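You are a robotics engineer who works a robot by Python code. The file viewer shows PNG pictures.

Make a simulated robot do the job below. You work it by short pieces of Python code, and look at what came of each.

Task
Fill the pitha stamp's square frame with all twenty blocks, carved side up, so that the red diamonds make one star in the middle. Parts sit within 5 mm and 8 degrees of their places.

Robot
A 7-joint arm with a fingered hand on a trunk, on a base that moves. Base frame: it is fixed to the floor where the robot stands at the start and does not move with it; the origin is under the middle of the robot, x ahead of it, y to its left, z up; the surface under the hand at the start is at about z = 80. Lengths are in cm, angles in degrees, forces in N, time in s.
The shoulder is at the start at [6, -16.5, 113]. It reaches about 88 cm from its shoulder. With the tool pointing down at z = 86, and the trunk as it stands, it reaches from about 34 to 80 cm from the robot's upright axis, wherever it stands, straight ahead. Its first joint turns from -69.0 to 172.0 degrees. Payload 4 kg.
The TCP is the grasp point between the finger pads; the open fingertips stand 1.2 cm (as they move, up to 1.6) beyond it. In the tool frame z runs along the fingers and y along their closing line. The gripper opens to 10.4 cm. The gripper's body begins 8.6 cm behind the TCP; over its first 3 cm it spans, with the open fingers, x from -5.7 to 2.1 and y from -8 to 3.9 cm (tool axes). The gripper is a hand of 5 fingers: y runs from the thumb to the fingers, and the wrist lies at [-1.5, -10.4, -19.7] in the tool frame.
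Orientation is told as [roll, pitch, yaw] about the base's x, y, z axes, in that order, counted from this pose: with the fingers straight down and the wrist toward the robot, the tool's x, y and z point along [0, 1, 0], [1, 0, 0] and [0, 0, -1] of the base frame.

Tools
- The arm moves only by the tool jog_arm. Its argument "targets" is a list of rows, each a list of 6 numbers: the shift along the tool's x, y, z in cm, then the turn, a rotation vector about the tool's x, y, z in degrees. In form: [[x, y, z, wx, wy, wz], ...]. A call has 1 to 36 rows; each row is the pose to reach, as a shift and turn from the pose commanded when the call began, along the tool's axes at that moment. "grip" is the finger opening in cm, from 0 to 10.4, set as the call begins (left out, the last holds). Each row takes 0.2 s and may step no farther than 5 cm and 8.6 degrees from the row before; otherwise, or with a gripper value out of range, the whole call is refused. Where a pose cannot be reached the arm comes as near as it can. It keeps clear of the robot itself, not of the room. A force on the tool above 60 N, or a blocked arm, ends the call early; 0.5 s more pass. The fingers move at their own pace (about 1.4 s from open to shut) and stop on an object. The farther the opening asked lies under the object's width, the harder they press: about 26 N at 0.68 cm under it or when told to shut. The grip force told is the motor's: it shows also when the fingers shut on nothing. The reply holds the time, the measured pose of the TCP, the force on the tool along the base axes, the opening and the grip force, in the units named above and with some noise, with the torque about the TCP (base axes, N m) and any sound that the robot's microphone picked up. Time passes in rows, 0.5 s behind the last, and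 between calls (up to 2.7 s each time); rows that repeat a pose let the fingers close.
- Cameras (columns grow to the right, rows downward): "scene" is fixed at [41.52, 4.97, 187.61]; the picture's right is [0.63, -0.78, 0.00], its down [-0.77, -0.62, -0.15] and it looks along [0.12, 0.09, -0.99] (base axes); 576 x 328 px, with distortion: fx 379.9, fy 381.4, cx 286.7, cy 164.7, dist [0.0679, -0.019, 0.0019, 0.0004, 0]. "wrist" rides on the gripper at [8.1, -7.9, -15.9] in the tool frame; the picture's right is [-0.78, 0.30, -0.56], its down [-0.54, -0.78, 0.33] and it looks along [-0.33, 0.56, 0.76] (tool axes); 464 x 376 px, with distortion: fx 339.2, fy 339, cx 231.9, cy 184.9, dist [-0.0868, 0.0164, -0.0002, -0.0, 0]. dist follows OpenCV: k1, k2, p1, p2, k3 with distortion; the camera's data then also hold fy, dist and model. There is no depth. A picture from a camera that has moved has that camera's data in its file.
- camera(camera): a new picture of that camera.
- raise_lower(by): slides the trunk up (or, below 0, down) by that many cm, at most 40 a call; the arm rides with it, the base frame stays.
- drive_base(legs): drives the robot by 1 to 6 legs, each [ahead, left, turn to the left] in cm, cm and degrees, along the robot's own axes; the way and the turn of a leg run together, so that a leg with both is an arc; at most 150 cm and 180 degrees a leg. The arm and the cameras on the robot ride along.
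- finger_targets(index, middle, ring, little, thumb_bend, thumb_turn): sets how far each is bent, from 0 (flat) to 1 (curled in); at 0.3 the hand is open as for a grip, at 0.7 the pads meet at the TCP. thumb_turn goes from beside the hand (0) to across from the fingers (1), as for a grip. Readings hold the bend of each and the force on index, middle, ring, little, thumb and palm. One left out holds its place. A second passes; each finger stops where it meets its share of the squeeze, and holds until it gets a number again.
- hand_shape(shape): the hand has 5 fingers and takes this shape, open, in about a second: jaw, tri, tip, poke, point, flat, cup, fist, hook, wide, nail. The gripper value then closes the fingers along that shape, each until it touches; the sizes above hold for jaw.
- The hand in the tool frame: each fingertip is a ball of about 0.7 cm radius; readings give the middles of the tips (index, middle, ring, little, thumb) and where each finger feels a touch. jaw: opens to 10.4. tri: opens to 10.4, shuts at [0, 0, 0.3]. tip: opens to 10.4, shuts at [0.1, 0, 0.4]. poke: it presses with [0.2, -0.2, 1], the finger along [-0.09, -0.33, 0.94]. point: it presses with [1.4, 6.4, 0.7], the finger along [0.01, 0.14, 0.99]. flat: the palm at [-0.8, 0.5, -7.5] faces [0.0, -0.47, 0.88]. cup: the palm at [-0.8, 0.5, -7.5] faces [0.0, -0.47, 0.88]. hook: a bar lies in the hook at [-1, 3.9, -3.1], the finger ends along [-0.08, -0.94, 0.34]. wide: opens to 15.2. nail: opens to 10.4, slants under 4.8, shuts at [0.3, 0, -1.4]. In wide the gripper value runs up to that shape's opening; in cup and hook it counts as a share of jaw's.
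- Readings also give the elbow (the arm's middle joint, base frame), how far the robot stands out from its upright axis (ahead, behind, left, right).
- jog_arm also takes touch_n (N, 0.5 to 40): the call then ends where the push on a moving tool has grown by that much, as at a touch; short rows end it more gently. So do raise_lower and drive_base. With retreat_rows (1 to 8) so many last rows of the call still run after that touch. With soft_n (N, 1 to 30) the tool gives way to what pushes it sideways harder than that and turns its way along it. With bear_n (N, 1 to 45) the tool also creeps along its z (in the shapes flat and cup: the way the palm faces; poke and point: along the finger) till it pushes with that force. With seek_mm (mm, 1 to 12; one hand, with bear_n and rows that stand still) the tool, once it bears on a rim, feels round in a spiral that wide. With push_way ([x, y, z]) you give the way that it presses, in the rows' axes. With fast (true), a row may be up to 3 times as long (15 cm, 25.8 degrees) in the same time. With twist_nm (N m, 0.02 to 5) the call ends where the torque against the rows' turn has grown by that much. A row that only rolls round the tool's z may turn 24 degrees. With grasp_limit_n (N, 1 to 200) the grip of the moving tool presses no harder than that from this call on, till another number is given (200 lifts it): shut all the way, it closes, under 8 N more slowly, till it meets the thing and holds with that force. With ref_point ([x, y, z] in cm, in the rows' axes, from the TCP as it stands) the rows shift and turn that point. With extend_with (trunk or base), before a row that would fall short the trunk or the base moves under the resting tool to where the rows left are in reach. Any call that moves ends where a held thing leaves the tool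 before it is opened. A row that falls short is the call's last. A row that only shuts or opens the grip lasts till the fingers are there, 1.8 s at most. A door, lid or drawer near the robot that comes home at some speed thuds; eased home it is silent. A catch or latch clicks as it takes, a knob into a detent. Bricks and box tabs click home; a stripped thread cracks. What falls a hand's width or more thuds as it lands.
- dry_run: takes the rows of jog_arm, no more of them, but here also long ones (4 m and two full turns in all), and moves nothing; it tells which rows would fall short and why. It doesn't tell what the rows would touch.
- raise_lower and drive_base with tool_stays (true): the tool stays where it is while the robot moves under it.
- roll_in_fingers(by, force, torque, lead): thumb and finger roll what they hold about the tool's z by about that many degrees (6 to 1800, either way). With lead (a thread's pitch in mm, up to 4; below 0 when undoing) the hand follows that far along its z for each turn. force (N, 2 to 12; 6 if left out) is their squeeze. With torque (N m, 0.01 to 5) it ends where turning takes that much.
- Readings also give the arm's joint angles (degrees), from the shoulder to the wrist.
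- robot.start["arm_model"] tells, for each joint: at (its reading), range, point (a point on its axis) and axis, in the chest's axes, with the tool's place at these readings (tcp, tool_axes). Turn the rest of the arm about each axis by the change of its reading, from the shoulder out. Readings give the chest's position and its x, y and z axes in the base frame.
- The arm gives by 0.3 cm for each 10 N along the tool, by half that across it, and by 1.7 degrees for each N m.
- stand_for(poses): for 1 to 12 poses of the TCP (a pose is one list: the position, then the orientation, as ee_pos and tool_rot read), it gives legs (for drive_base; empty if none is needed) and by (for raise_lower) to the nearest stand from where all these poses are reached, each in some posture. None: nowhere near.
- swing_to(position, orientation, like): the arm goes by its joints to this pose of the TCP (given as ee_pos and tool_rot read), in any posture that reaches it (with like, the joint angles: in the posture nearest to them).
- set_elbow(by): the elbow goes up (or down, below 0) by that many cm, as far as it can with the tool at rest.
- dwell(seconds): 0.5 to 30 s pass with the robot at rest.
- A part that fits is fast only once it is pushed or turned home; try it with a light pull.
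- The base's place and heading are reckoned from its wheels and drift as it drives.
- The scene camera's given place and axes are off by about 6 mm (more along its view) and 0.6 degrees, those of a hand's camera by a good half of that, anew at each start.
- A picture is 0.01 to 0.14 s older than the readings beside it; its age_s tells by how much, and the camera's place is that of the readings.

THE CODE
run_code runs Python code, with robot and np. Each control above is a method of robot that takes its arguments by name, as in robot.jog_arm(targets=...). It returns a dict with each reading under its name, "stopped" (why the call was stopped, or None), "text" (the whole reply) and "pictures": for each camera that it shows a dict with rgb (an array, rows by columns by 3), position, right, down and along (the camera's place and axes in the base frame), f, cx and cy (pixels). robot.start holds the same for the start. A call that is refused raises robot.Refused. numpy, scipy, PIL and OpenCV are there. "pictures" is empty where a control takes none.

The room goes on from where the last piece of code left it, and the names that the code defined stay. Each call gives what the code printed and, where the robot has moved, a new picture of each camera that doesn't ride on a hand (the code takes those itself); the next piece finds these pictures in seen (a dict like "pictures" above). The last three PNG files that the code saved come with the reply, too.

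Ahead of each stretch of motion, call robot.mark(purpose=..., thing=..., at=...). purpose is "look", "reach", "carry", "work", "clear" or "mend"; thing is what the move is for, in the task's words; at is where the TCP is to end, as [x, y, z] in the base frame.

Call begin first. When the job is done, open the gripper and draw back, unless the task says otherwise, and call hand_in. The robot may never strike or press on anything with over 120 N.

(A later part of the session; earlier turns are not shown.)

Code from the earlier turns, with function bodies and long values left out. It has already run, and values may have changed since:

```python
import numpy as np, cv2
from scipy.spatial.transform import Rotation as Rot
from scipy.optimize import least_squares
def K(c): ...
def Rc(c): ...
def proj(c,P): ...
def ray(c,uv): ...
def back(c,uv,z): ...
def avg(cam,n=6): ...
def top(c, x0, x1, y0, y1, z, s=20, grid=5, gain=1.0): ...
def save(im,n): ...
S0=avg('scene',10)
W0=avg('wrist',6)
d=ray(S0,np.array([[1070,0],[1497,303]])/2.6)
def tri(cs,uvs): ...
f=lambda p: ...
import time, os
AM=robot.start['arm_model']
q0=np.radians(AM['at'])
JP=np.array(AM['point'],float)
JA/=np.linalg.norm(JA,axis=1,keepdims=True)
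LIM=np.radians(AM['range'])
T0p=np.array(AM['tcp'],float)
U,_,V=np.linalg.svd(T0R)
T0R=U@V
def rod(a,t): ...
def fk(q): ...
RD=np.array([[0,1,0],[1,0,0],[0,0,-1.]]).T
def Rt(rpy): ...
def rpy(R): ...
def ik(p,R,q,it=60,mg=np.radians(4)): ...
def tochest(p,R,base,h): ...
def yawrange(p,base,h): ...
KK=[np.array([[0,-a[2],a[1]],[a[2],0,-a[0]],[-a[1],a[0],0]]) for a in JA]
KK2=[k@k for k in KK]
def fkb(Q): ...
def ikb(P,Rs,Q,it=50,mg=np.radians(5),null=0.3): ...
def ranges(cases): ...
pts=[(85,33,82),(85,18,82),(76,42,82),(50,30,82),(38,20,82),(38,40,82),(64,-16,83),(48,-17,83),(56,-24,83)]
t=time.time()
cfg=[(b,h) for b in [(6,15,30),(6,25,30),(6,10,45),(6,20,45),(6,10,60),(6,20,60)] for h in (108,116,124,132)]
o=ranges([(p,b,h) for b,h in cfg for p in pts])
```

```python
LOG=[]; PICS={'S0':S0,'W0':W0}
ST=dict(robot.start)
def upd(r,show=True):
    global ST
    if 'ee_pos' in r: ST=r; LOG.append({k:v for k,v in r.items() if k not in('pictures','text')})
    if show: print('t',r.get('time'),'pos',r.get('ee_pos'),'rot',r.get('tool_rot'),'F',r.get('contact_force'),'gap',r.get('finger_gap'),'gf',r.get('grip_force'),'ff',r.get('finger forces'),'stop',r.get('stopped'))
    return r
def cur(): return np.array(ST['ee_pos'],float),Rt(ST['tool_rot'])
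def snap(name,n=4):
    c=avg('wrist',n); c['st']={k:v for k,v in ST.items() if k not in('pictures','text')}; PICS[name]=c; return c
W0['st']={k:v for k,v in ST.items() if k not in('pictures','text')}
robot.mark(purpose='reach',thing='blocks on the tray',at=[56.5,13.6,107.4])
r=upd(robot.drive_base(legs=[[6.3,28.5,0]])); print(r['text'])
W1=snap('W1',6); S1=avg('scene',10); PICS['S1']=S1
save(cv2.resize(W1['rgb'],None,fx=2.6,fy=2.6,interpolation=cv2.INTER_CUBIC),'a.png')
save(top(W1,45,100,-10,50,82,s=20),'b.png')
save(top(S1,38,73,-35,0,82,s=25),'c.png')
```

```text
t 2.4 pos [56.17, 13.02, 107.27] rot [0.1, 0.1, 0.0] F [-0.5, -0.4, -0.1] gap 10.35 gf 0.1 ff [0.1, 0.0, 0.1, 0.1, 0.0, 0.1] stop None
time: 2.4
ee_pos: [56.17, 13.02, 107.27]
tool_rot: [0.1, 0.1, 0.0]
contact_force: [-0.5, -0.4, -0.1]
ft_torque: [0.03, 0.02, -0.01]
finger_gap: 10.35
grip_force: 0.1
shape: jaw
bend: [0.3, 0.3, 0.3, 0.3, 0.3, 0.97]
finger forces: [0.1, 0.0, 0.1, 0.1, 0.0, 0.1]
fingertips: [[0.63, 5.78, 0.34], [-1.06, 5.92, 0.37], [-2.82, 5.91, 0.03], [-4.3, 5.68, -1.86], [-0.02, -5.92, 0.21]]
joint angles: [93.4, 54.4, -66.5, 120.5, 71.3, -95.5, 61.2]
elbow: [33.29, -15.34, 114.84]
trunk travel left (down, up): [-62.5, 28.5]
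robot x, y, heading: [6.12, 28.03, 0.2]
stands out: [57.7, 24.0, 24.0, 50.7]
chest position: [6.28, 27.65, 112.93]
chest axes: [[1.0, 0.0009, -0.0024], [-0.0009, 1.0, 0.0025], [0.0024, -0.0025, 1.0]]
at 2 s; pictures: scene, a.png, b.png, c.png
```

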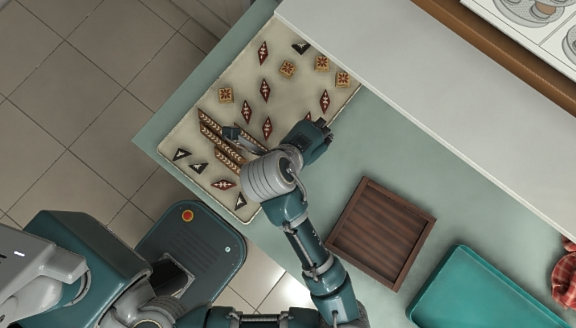

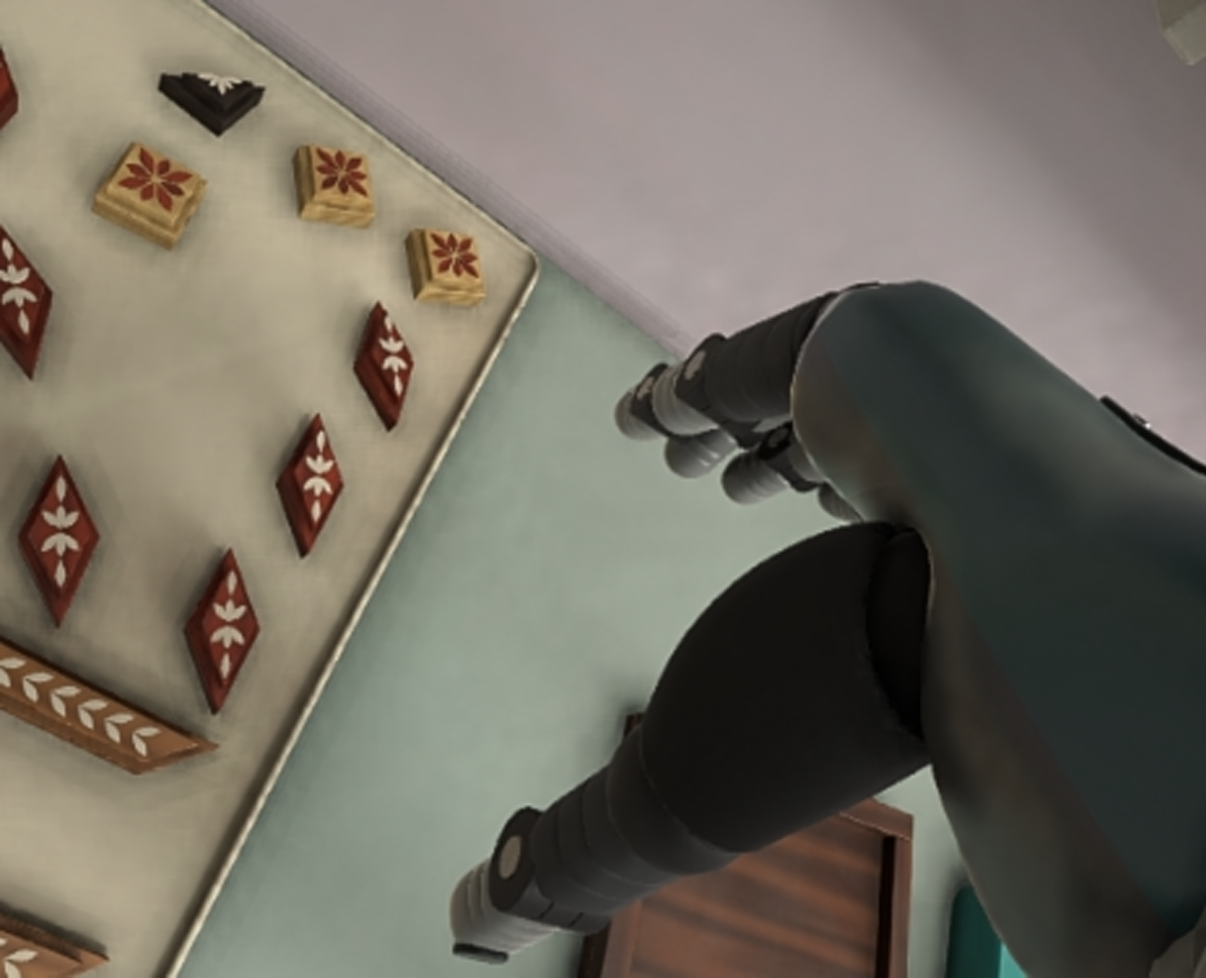

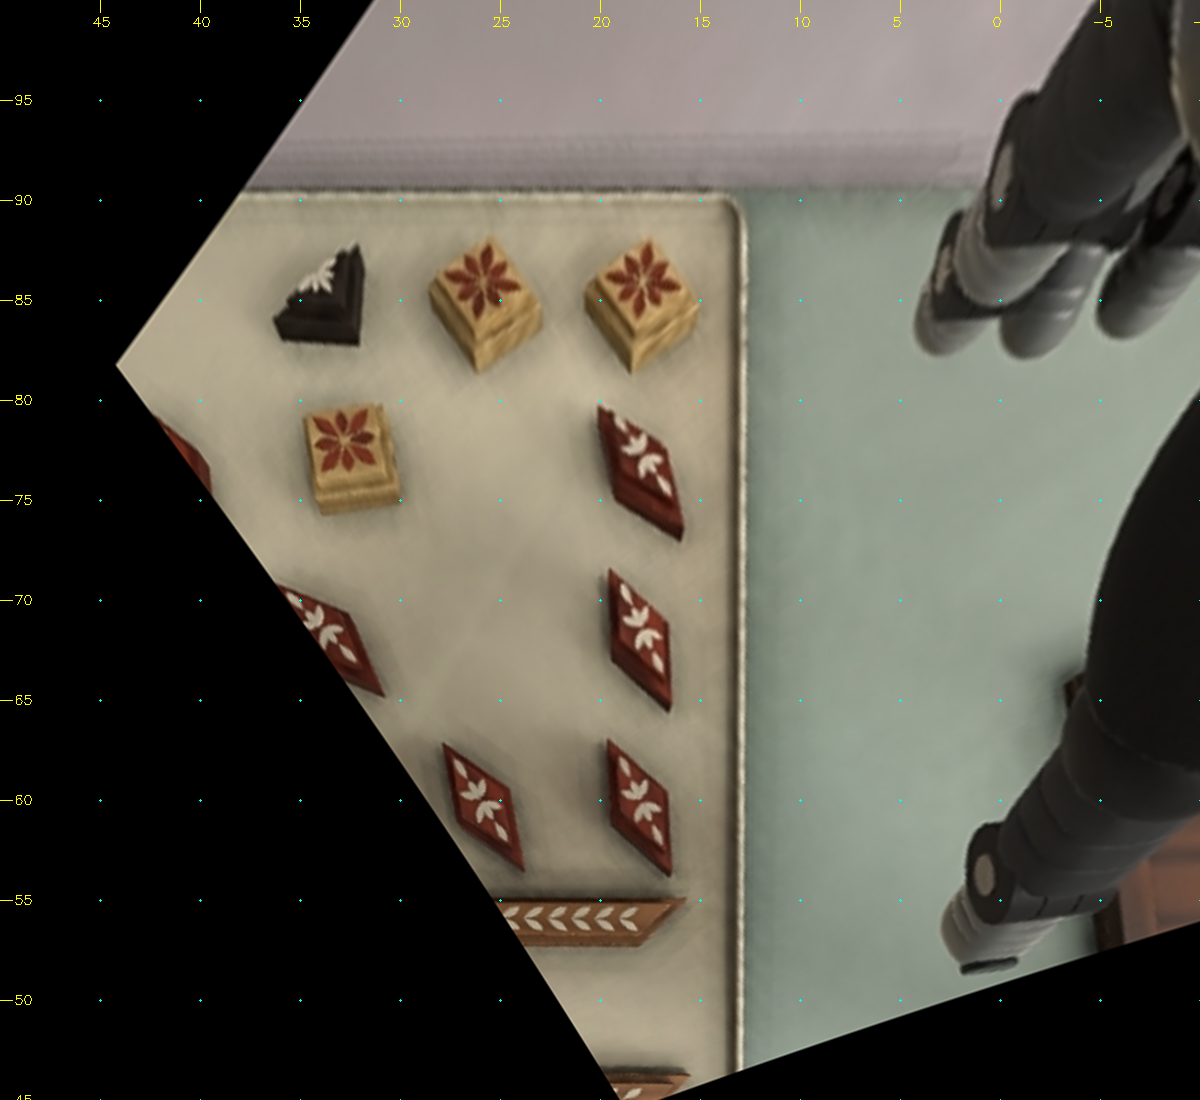

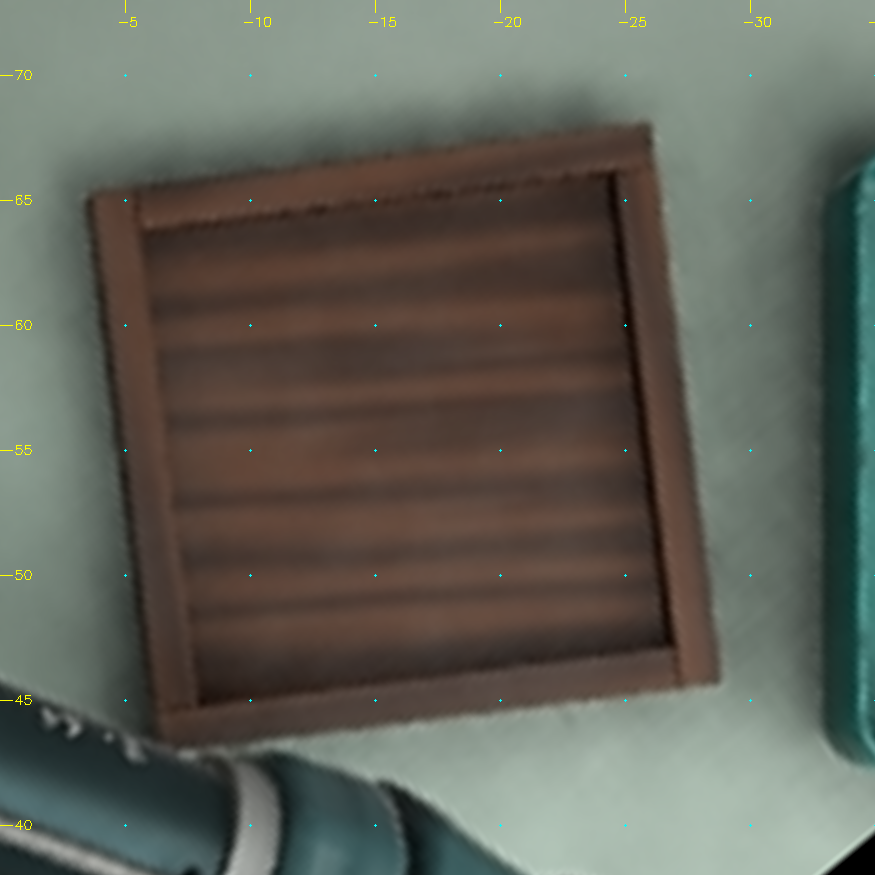

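```python
W1=snap('W1',14)
def zoom(c,u0,u1,v0,v1,f,gain=1.0,gamma=1.0):
    im=np.asarray(c['rgb'],np.float32)[v0:v1,u0:u1]
    im=255*np.clip(im*gain/255,0,1)**gamma
    return cv2.resize(im,None,fx=f,fy=f,interpolation=cv2.INTER_CUBIC)
save(zoom(W1,25,200,15,130,8,1.2,.8),'a.png')
save(zoom(W1,0,140,150,310,8,1.2,.75),'b.png')
save(zoom(W1,0,100,230,376,8,1.2,.75),'c.png')
```

```text
at 2 s; pictures: a.png, b.png, c.png
```

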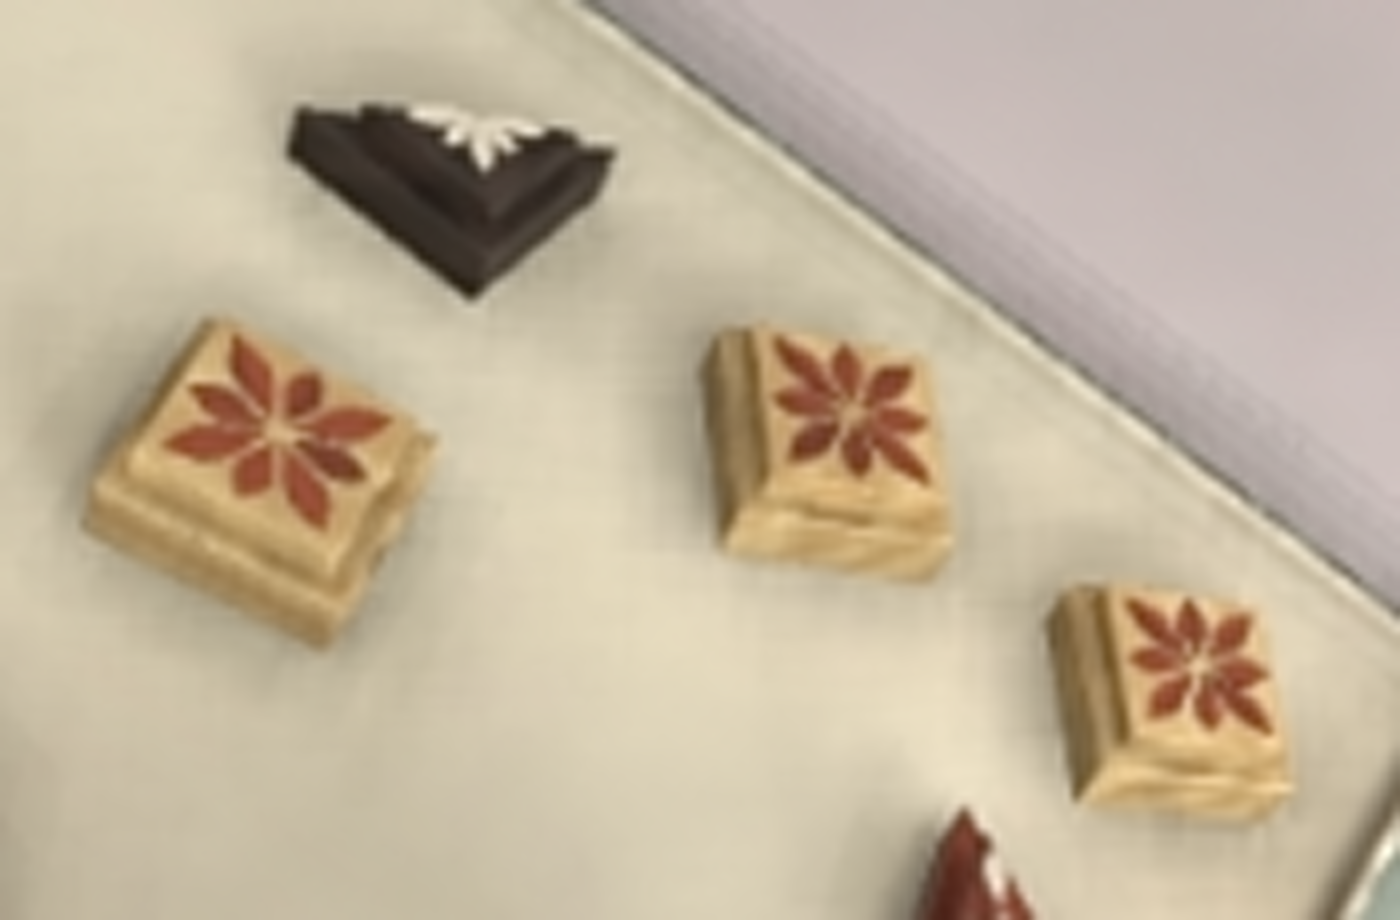

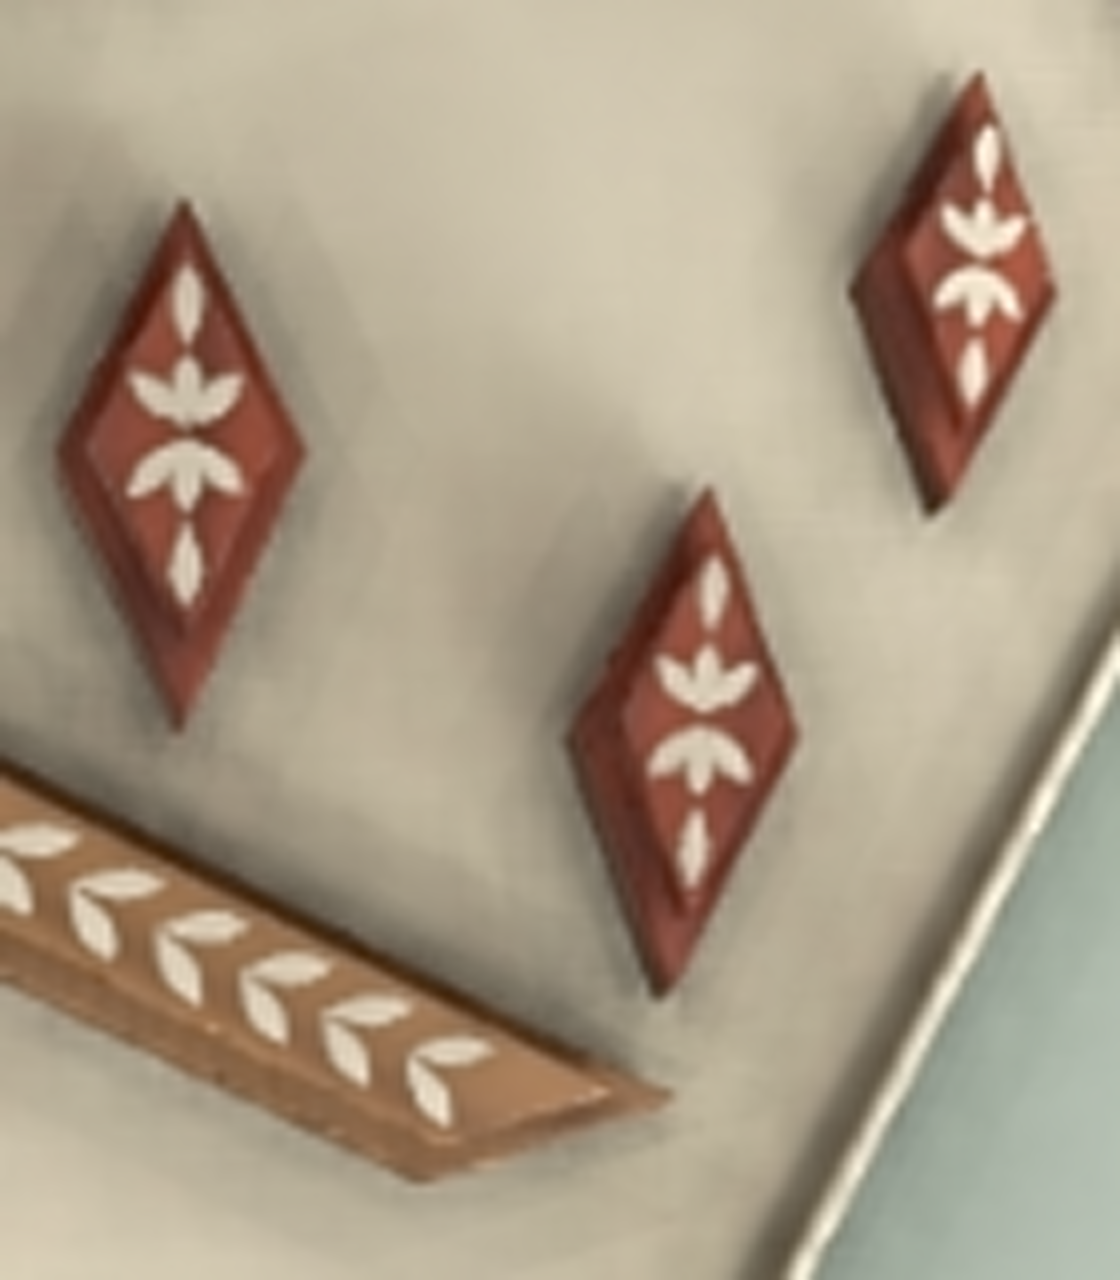

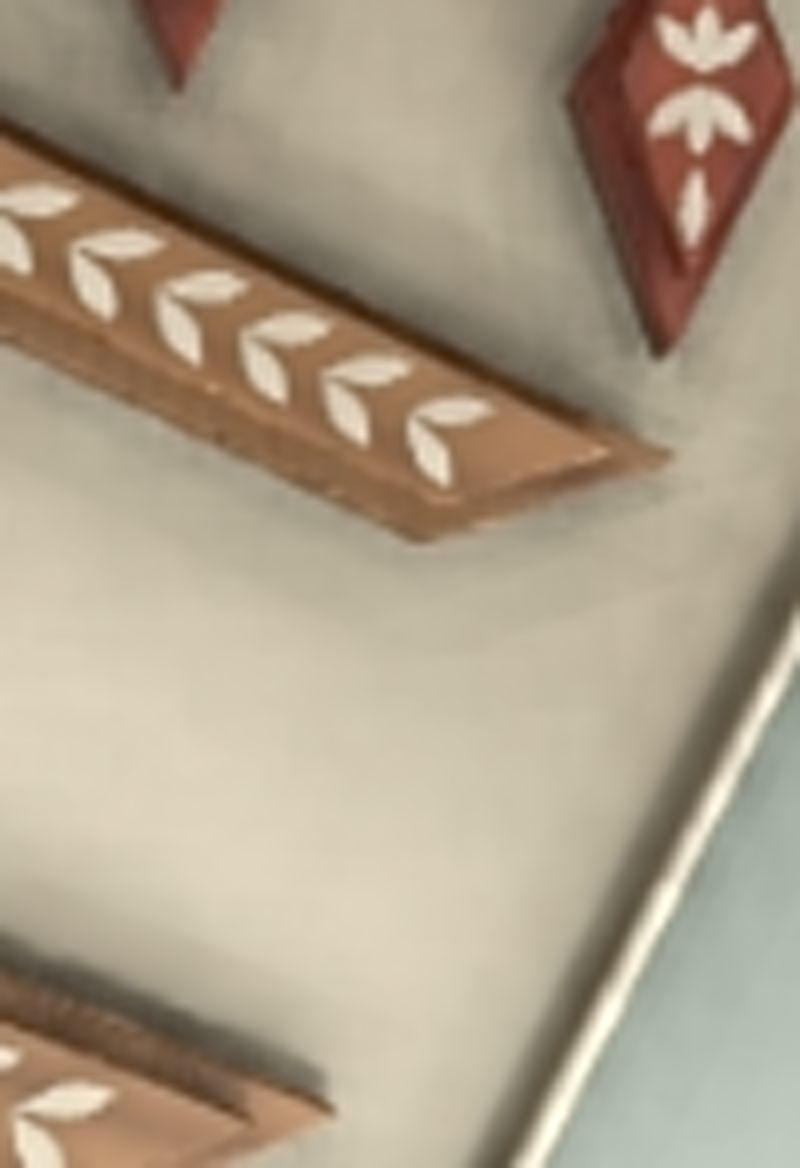

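```python
from scipy.spatial.transform import Slerp
from scipy.ndimage import gaussian_filter1d
def yawnow(): return ST['tool_rot'][2]
def rows_of(poses,ref=None):
    p0,R0=ref if ref else cur()
    return [[float(v) for v in np.r_[R0.T@(np.asarray(p)-p0),np.degrees(Rot.from_matrix(R0.T@R).as_rotvec())]] for p,R in poses]
def plan(wps,vmax=4.2,wmax=8.0,acc=1.6,rnd=2.0,start=None,vend=0.25):
    # wps: [x,y,z,roll,pitch,yaw] ; yaw is taken as given (may run past 180)
    if start is None:
        s=np.r_[ST['ee_pos'],ST['tool_rot']].astype(float); s[5]+=360*round((YAW[0]-s[5])/360)
    else: s=np.array(start,float)
    W=np.array([s]+[np.array(w,float) for w in wps]); k=vmax/wmax
    def ln(D): return np.maximum(np.linalg.norm(D[:,:3],axis=1),k*np.linalg.norm(D[:,3:],axis=1))
    L=np.r_[0,np.cumsum(ln(np.diff(W,axis=0))+1e-6)]; n=max(int(L[-1]/0.05),8); u=np.linspace(0,L[-1],n)
    C=np.stack([np.interp(u,L,W[:,i]) for i in range(6)],1)
    if len(W)>2 and rnd>0:
        m=n-1; E=np.r_[2*C[0]-C[1:m+1][::-1],C,2*C[-1]-C[:-1][::-1][:m]]
        C=gaussian_filter1d(E,rnd/2/(u[1]),axis=0,mode='nearest')[m:m+n]; C[0]=W[0]; C[-1]=W[-1]
    L=np.r_[0,np.cumsum(ln(np.diff(C,axis=0))+1e-9)]
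    v=np.minimum(vmax,np.minimum(np.sqrt(2*acc*L+.3**2),np.sqrt(2*acc*(L[-1]-L)+vend**2)))
    T=np.r_[0,np.cumsum(np.diff(L)/((v[1:]+v[:-1])/2))]; N=max(1,int(np.ceil(T[-1])))
    tt=np.linspace(0,T[-1],N+1)[1:]
    O=np.stack([np.interp(tt,T,C[:,i]) for i in range(6)],1)
    return O
YAW=[0.0]
def go(wps,grip=None,hold=0,show=True,dry=False,vmax=4.2,wmax=8.0,acc=1.6,rnd=2.0,ref=None,**kw):
    O=plan(wps,vmax,wmax,acc,rnd)
    rows=rows_of([(o[:3],Rt(o[3:])) for o in O],ref); rows+=[rows[-1]]*hold
    if dry:
        print(len(rows),robot.dry_run(targets=rows)['text']); return
    assert len(rows)<=36,len(rows)
    if grip is not None: kw['grip']=float(grip)
    r=robot.jog_arm(targets=rows,**kw); YAW[0]=wps[-1][5]
    upd(r,show)
    if show: print('   rows',len(rows),'q',r['joint angles'],'elbow',r['elbow'],'chest z',r['chest position'][2])
    return r
go([[45.2,24.9,88,0,0,0]],dry=True)
go([[45.2,24.9,88,0,0,0],[45.2,24.9,82.5,0,0,0],[45.2,24.9,88,0,0,0],[65,-15,88,0,0,7]],dry=True)
B=(6.2,27.8,0)
pts=[(45,25,82),(48,33,82),(51,36,82),(54,25,82),(39,18,82),(39,40,82),(65,-15,83),(48,-17.5,83),(56,-8,83),(57,-25,83),(85,33,82),(76,42,82)]
for h in (105,113,118,123,128): print(h,ranges([(p,B,h) for p in pts]))
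```

```text
9 every row is in reach
fingertips at the last pose, as now bent (base frame): [[50.9, 25.7, 87.8], [51.0, 24.0, 87.7], [51.0, 22.3, 88.1], [50.8, 20.8, 90.0], [39.2, 25.1, 87.9]]
21 every row is in reach
fingertips at the last pose, as now bent (base frame): [[70.6, -13.6, 87.8], [70.9, -15.2, 87.7], [71.1, -16.9, 88.1], [71.1, -18.4, 90.0], [59.0, -15.6, 87.9]]
105 [None, (-60, 240), (-75, 240), (-90, 225), None, (-45, 270), (-135, 90), (-90, 120), (-135, 135), (-135, 75), (0, 15), (-30, 75)]
113 [(-60, 255), (-60, 240), (-75, 240), (-75, 225), None, (-30, 270), (-150, 75), (-135, 165), (-135, 180), (-165, 75), None, (-15, 60)]
118 [(-15, 255), (-15, 240), (-75, 240), (-75, 225), None, (15, 270), (-150, 75), (-135, 165), (-135, 180), (-165, 75), None, (-15, 60)]
123 [(-60, 255), (-45, 240), (-45, 225), (-30, 225), (-75, 240), (-30, 270), (-135, 60), (-150, 165), (-135, 165), (-150, 60), None, (0, 45)]
128 [(-75, 255), (-60, 240), (-60, 225), (-75, 225), (-90, 240), (-45, 255), (-120, 60), (-150, 150), (-150, 165), (-150, 45), None, (15, 30)]
at 2 s; pictures: scene
```

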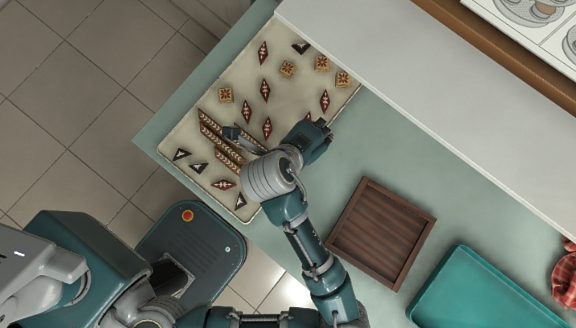

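```python
robot.mark(purpose='reach',thing='border strip block',at=[45.2,24.9,86.5])
r=upd(robot.hand_shape(shape='nail')); print(r['fingertips'],r['bend'])
r=go([[45.2,24.9,86.5,0,0,0]],grip=3.0,hold=1); print(r['fingertips'],r['bend'])
W2=snap('W2',8)
save(zoom(W2,0,464,0,376,2.8),'a.png')
save(top(W2,35,65,12,45,82,s=35),'b.png')
```

```text
t 3.3 pos [56.15, 12.99, 107.27] rot [0.1, 0.1, -0.1] F [-0.1, 0.2, 0.2] gap 9.77 gf 0.0 ff [0.0, 0.1, 0.0, 0.0, 0.0, 0.1] stop None
[[-0.01, 5.82, 0.19], [-0.92, -0.4, -4.29], [-2.49, -0.86, -5.03], [-3.72, -1.06, -5.59], [-0.02, -5.92, 0.21]] [0.31, 0.9, 0.92, 0.92, 0.3, 0.97]
t 6.3 pos [45.4, 25.02, 86.7] rot [0.1, 0.1, -0.1] F [-0.2, 0.1, -0.5] gap 3.0 gf 0.1 ff [0.0, 0.0, 0.0, 0.0, 0.0, 0.0] stop None
   rows 10 q [71.5, 38.1, -87.2, 139.7, 36.9, -100.7, 95.2] elbow [38.53, -7.7, 104.05] chest z 112.71
[[0.21, 2.22, -1.44], [-0.86, -0.45, -4.67], [-2.46, -0.67, -5.45], [-3.67, -0.78, -6.13], [0.26, -2.33, -1.53]] [0.7, 0.93, 0.95, 0.96, 0.5, 1.0]
at 6 s; pictures: scene, a.png, b.png
```

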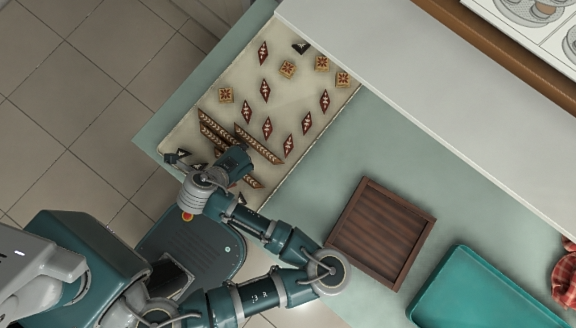

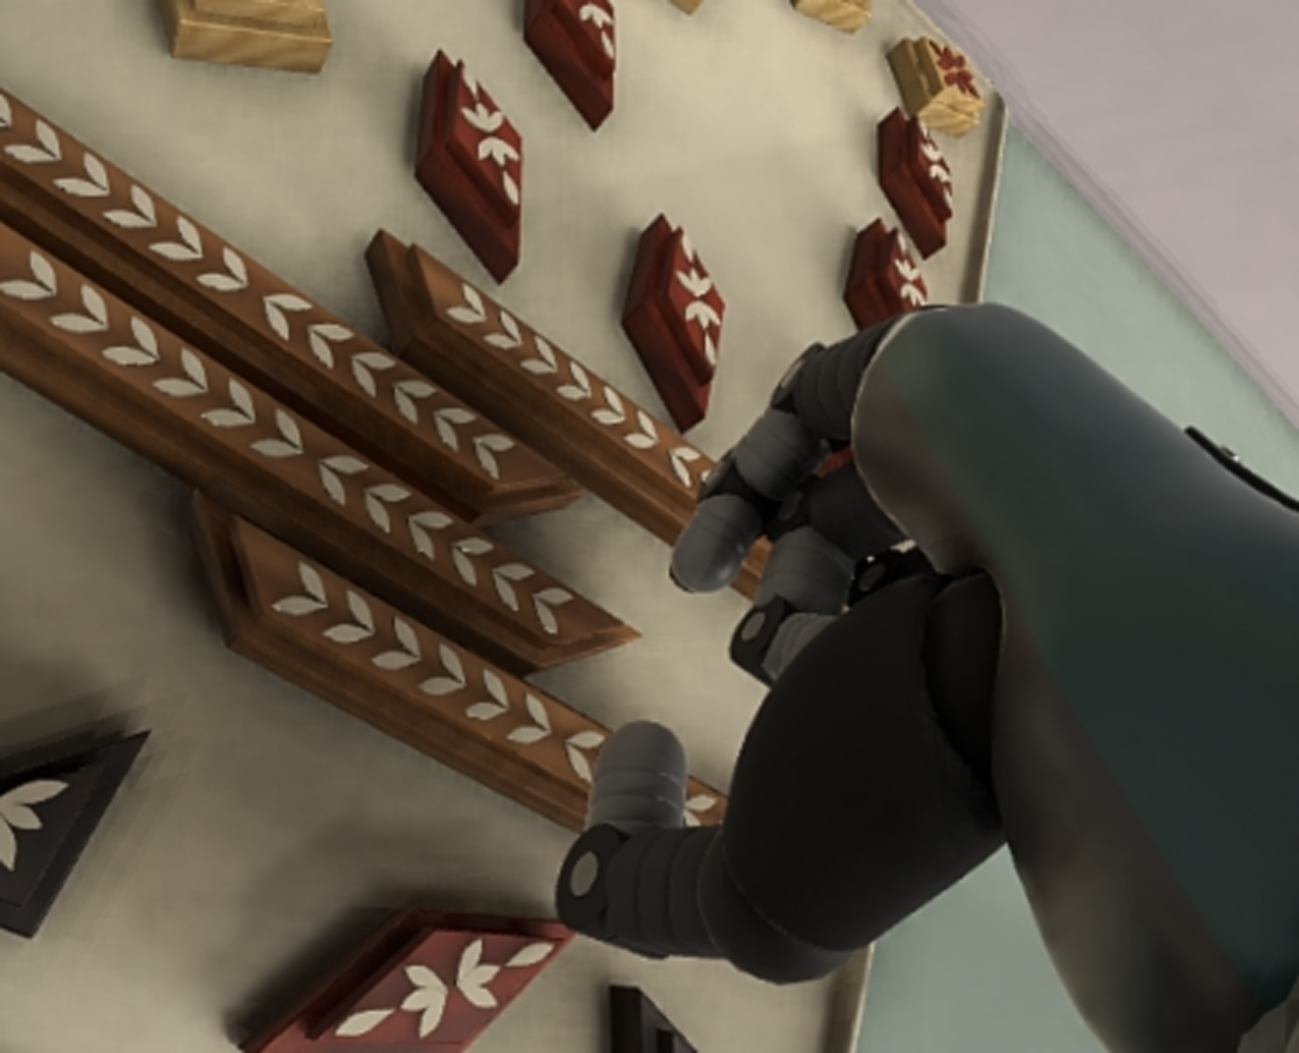

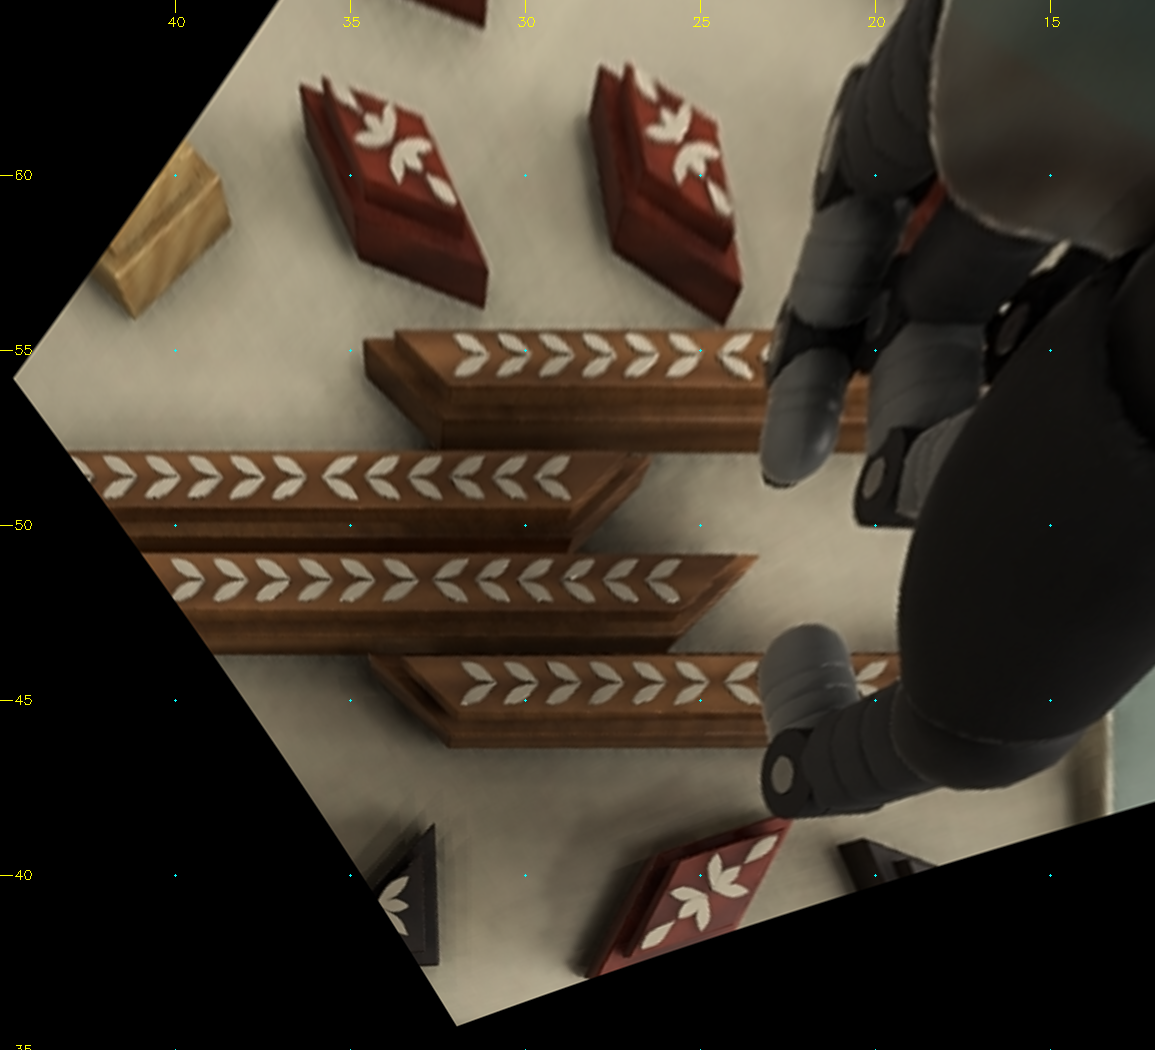

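```python
W2=snap('W2',20)
def tipsW(st):
    return np.array(st['ee_pos'])+np.array(st['fingertips'])@Rt(st['tool_rot']).T
def circ(c,P,r,n=60):
    d=P-c['position']; D=np.linalg.norm(d); d/=D; a=np.cross(d,[0,0,1.]);a/=np.linalg.norm(a);b=np.cross(d,a)
    t=np.linspace(0,2*np.pi,n); return proj(c,P+r*(np.cos(t)[:,None]*a+np.sin(t)[:,None]*b))
def drawz(im,uv,u0,v0,f,col=(0,255,0),dots=True,closed=True):
    p=((np.asarray(uv)-[u0,v0]+.5)*f-.5)
    if dots:
        for q in p:
            if np.all(np.abs(q)<1e4): cv2.circle(im,(int(round(q[0])),int(round(q[1]))),1,col,-1)
    else: cv2.polylines(im,[np.round(p*16).astype(np.int32)],closed,col,1,cv2.LINE_AA,4)
def u8(im): return np.clip(im,0,255).astype(np.uint8).copy()
im=u8(zoom(W2,190,310,140,340,6,1.5,.7)); T=tipsW(W2['st'])
for i in(0,4): drawz(im,circ(W2,T[i],.7,30),190,140,6)
save(im,'a.png')
im=u8(zoom(W1,160,290,120,376,5,1.5,.7)); T=tipsW(W1['st'])
for i in(0,1,2,4): drawz(im,circ(W1,T[i],.7,30),160,120,5)
save(im,'b.png')
save(zoom(W2,120,280,0,170,8,1.3,.65),'c.png')
```

```text
at 6 s; pictures: a.png, b.png, c.png
```

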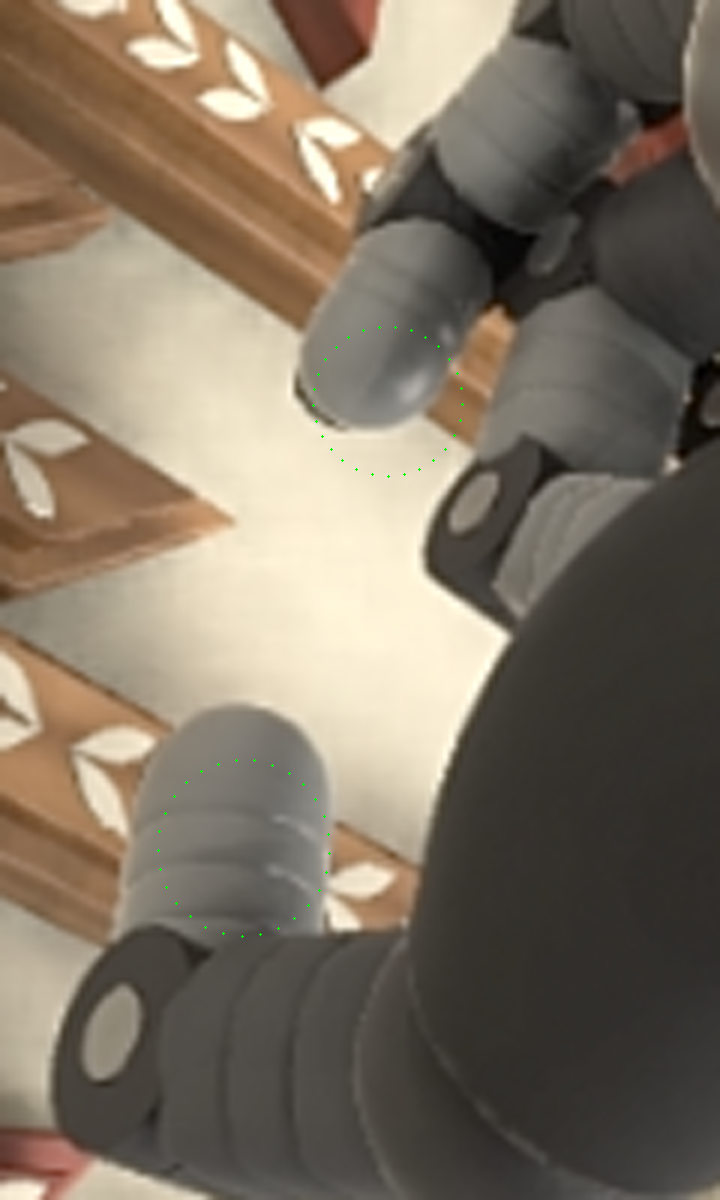

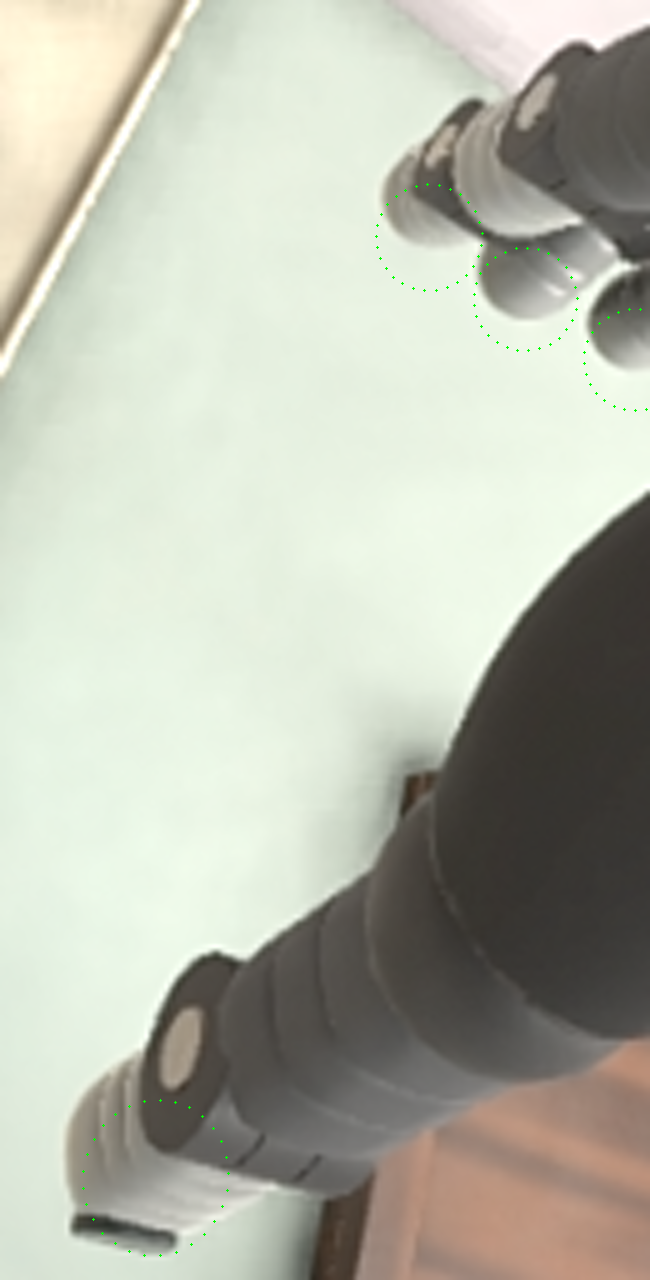

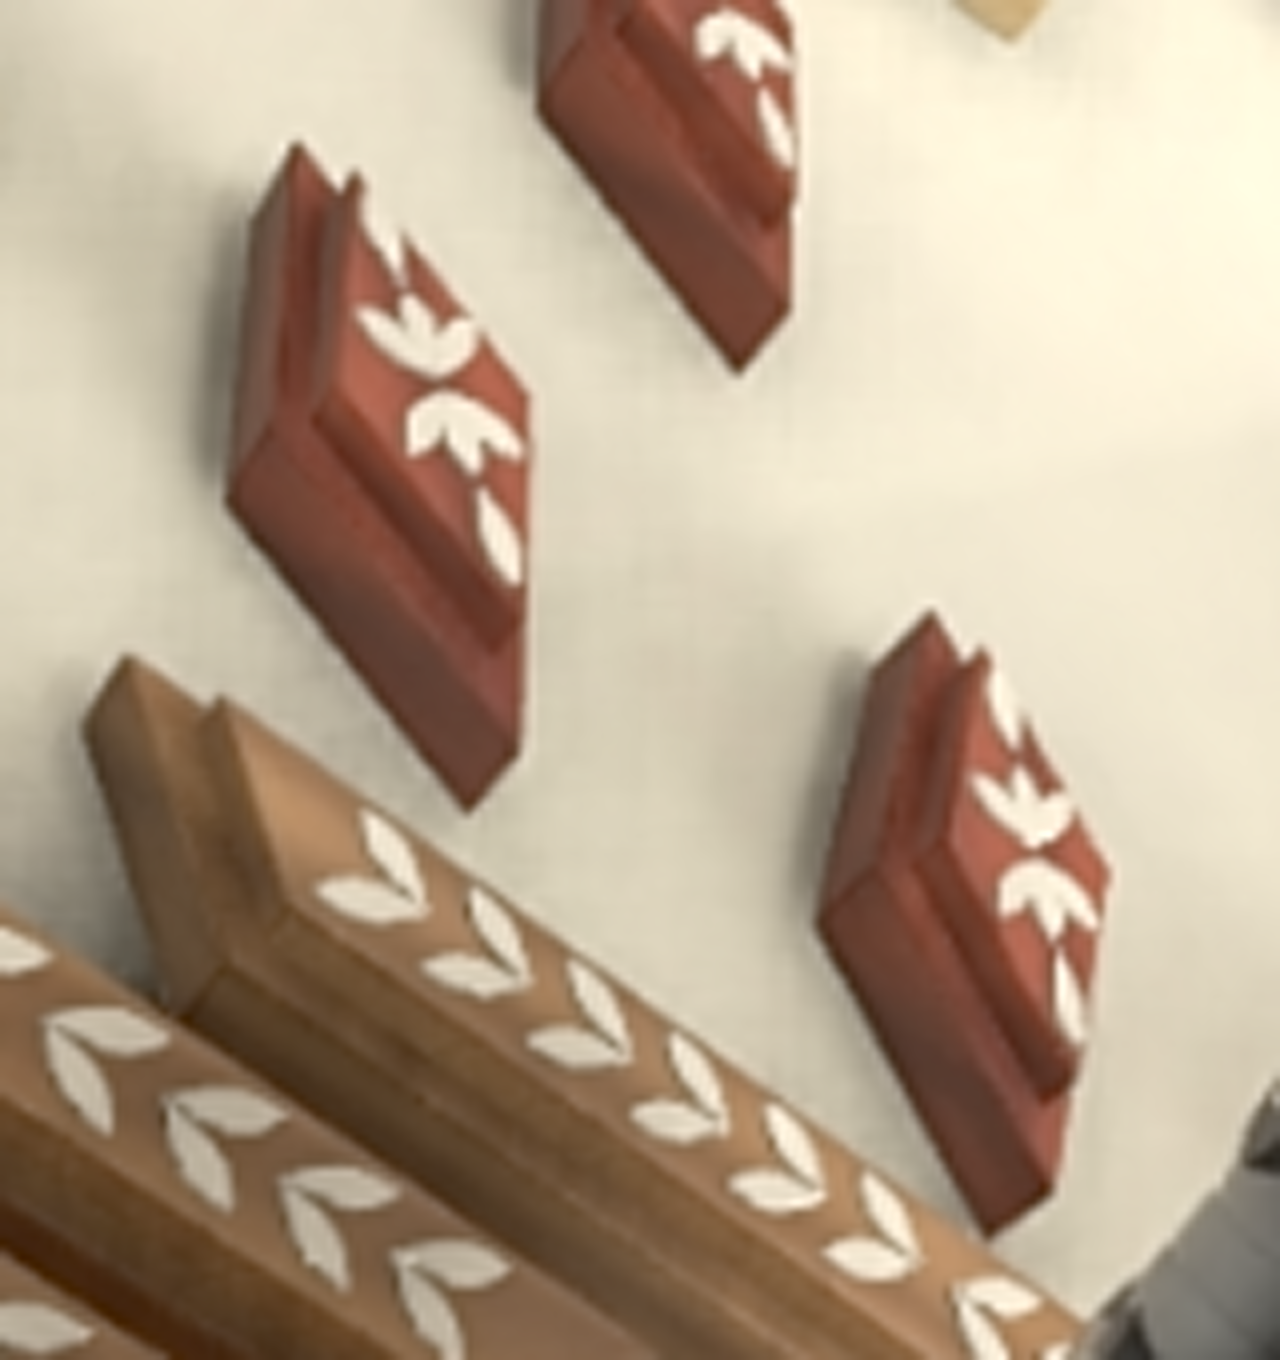

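```python
from scipy.ndimage import map_coordinates
HE=np.zeros(6)   # hand-eye correction in camera axes: shift cm, turn deg
SE=np.zeros(6)
def cc(c,he=None):
    if he is None: he=HE if c['f']<350 else SE
    R=Rc(c); d=dict(c); d['position']=c['position']+R.T@he[:3]
    R2=Rot.from_rotvec(np.radians(he[3:])).as_matrix()@R; d['right'],d['down'],d['along']=R2; return d
def inset(P,d):
    P=np.asarray(P,float); E=np.roll(P,-1,0)-P; E/=np.linalg.norm(E,axis=1,keepdims=True); N=np.c_[-E[:,1],E[:,0]]
    Np=np.roll(N,1,0); return P+d*(N+Np)/(1+(N*Np).sum(1))[:,None]
DIM=dict(a=4.15,dl=.13,e=.3,h1=1.15,h2=.6,w=2.5,z0=80.5)
s2=np.sqrt(2)
def nominal(t,D):
    a=D['a']
    if t=='D': L=a*np.cos(np.pi/8);S=a*np.sin(np.pi/8); return np.array([[L,0],[0,S],[-L,0],[0,-S]])
    if t=='Q': return a/2*np.array([[1,-1],[1,1],[-1,1],[-1,-1.]])
    if t=='T': h=a/s2; return np.array([[2*h/3,0],[-h/3,h],[-h/3,-h]])      # +x to the apex, origin centroid
    if t=='S': w=D['w'];l=a*(2+s2)/2; return np.array([[w/2,-l-w],[w/2,l+w],[-w/2,l],[-w/2,-l]]) # +x to the long side
def prisms(t,D):
    P=inset(nominal(t,D),D['dl']); return [(P,0,D['h1']),(inset(P,D['e']),D['h1'],D['h1']+D['h2'])]
def poseRT(p,z0):
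    if len(p)==3: return rod([0,0,1],np.radians(p[2])),np.array([p[0],p[1],z0])
    return Rot.from_euler('xyz',[p[4],p[5],p[2]],degrees=True).as_matrix(),np.array([p[0],p[1],p[3]])
def edges(t,D):
    E=[]
    for k,(P,za,zb) in enumerate(prisms(t,D)):
        n=len(P)
        for i in range(n):
            a,b=P[i],P[(i+1)%n]
            E.append([np.r_[a,zb],np.r_[b,zb]]); E.append([np.r_[a,za],np.r_[b,za]]); E.append([np.r_[a,za],np.r_[a,zb]])
    return np.array(E)
def hit(P,C,pr,R,t,eps=.02):
    # segments P->C that pass through a prism
    p=(P-t)@R; c=(C-t)@R; d=c-p; poly,za,zb=pr
    E=np.roll(poly,-1,0)-poly; E/=np.linalg.norm(E,axis=1,keepdims=True)
    N=np.r_[np.c_[E[:,1],-E[:,0],0*E[:,0]],[[0,0,1],[0,0,-1]]]; o=np.r_[(N[:-2,:2]*poly).sum(1),zb,-za]-eps
    den=d@N.T; num=o-p@N.T; tt=num/np.where(np.abs(den)<1e-9,1e-9,den)
    lo=np.where(den<0,tt,0).max(1); hi=np.where(den>=0,tt,1).min(1); return np.maximum(lo,0)<np.minimum(hi,1)
def sx(u,v): return [90-v/22+.9,50-u/22-.25]
def tri0(A,B,C):
    A,B,C=[np.array(sx(*p)) for p in(A,B,C)]; m=(A+B+C)/3; d=A-m; return [m[0],m[1],np.degrees(np.arctan2(d[1],d[0]))]
BL={'D1':sx(181,312)+[29],'D2':sx(352,497)+[45],'D3':sx(350,682)+[46],'D4':sx(523,683)+[34],'D5':sx(697,685)+[25],'D6':sx(697,500)+[25],'D7':sx(698,318)+[35.5],'D8':sx(541,1128)+[-50],
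'Q1':sx(180,682)+[43],'Q2':sx(379,297)+[6],'Q3':sx(529,130)+[40],'Q4':sx(698,131)+[42],
'T1':tri0((177,1129),(268,1103),(204,1213)),'T2':tri0((387,1173),(385,1084),(295,1175)),'T3':tri0((727,1128),(647,1096),(696,1206)),'T4':tri0((393,170),(303,160),(400,80)),
'S1':[54,24.95,0],'S2':[50.9,35.55,0],'S3':[48,32.75,0],'S4':[45.2,24.95,0]}
BL={k:np.array(v,float) for k,v in BL.items()}
def samples(c,name,B,D,step=.12,occl=True):
    E=edges(name[0],D); R,t=poseRT(B[name],D['z0']); idx=[];fr=[]
    for i,(a,b) in enumerate(E):
        L=np.linalg.norm(b-a); n=int(max(2,min(L/step,50))); f=np.linspace(min(.12/L,.3),1-min(.12/L,.3),n); idx+=[i]*n; fr+=list(f)
    idx=np.array(idx);fr=np.array(fr); P=(E[idx,0]*(1-fr[:,None])+E[idx,1]*fr[:,None])@R.T+t
    uv=proj(c,P); H,W=c['rgb'].shape[:2]; ok=(uv[:,0]>3)&(uv[:,0]<W-4)&(uv[:,1]>3)&(uv[:,1]<H-4)
    for k in (B if occl else [name]):
        if not ok.any(): break
        R2,t2=poseRT(B[k],D['z0'])
        if np.linalg.norm(t2-t)>22: continue
        for pr in prisms(k[0],D): ok&=~hit(P,c['position'],pr,R2,t2)
    if 'mask' in c: ok[ok]&=~c['mask'][uv[ok,1].round().astype(int),uv[ok,0].round().astype(int)]
    dv=proj(c,P+(E[idx,1]-E[idx,0])@R.T*1e-3)-uv; dv/=np.linalg.norm(dv,axis=1,keepdims=True)+1e-12
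    return idx[ok],fr[ok],uv[ok],np.c_[-dv[ok,1],dv[ok,0]]
def overlay(c,B,D=None,box=None,f=3,gain=1.2,gamma=.75,names=None):
    D=D or DIM; H,W=c['rgb'].shape[:2]; u0,u1,v0,v1=box or (0,W,0,H); im=u8(zoom(c,u0,u1,v0,v1,f,gain,gamma)); c2=cc(c)
    for k in names or B: drawz(im,samples(c2,k,B,D,.2)[2],u0,v0,f)
    return im
# fingertip marks
obs=[(W2,0,(374/6+190-.42,356/6+140-.42)),(W2,4,(233/6+190-.42,800/6+140-.42)),(W1,1,(527/5+160-.4,270/5+120-.4)),(W1,0,(430/5+160-.4,196/5+120-.4))]
f=lambda x:np.r_[np.concatenate([proj(cc(c,x),tipsW(c['st'])[i])-uv for c,i,uv in obs]),x[:3]/.3,x[3:]/.35]
o=least_squares(f,np.zeros(6)); print(o.x.round(2),o.fun.round(1)); HE=o.x
save(overlay(W2,BL),'a.png'); save(overlay(W1,BL),'b.png')
```

```text
[0.11 0.37 0.16 0.22 0.17 0.16] [ 1.3 -0.1  0.1 -0.1 -0.8 -0.8 -0.8  1.3  0.4  1.2  0.5  0.6  0.5  0.4]
at 6 s; pictures: a.png, b.png
```

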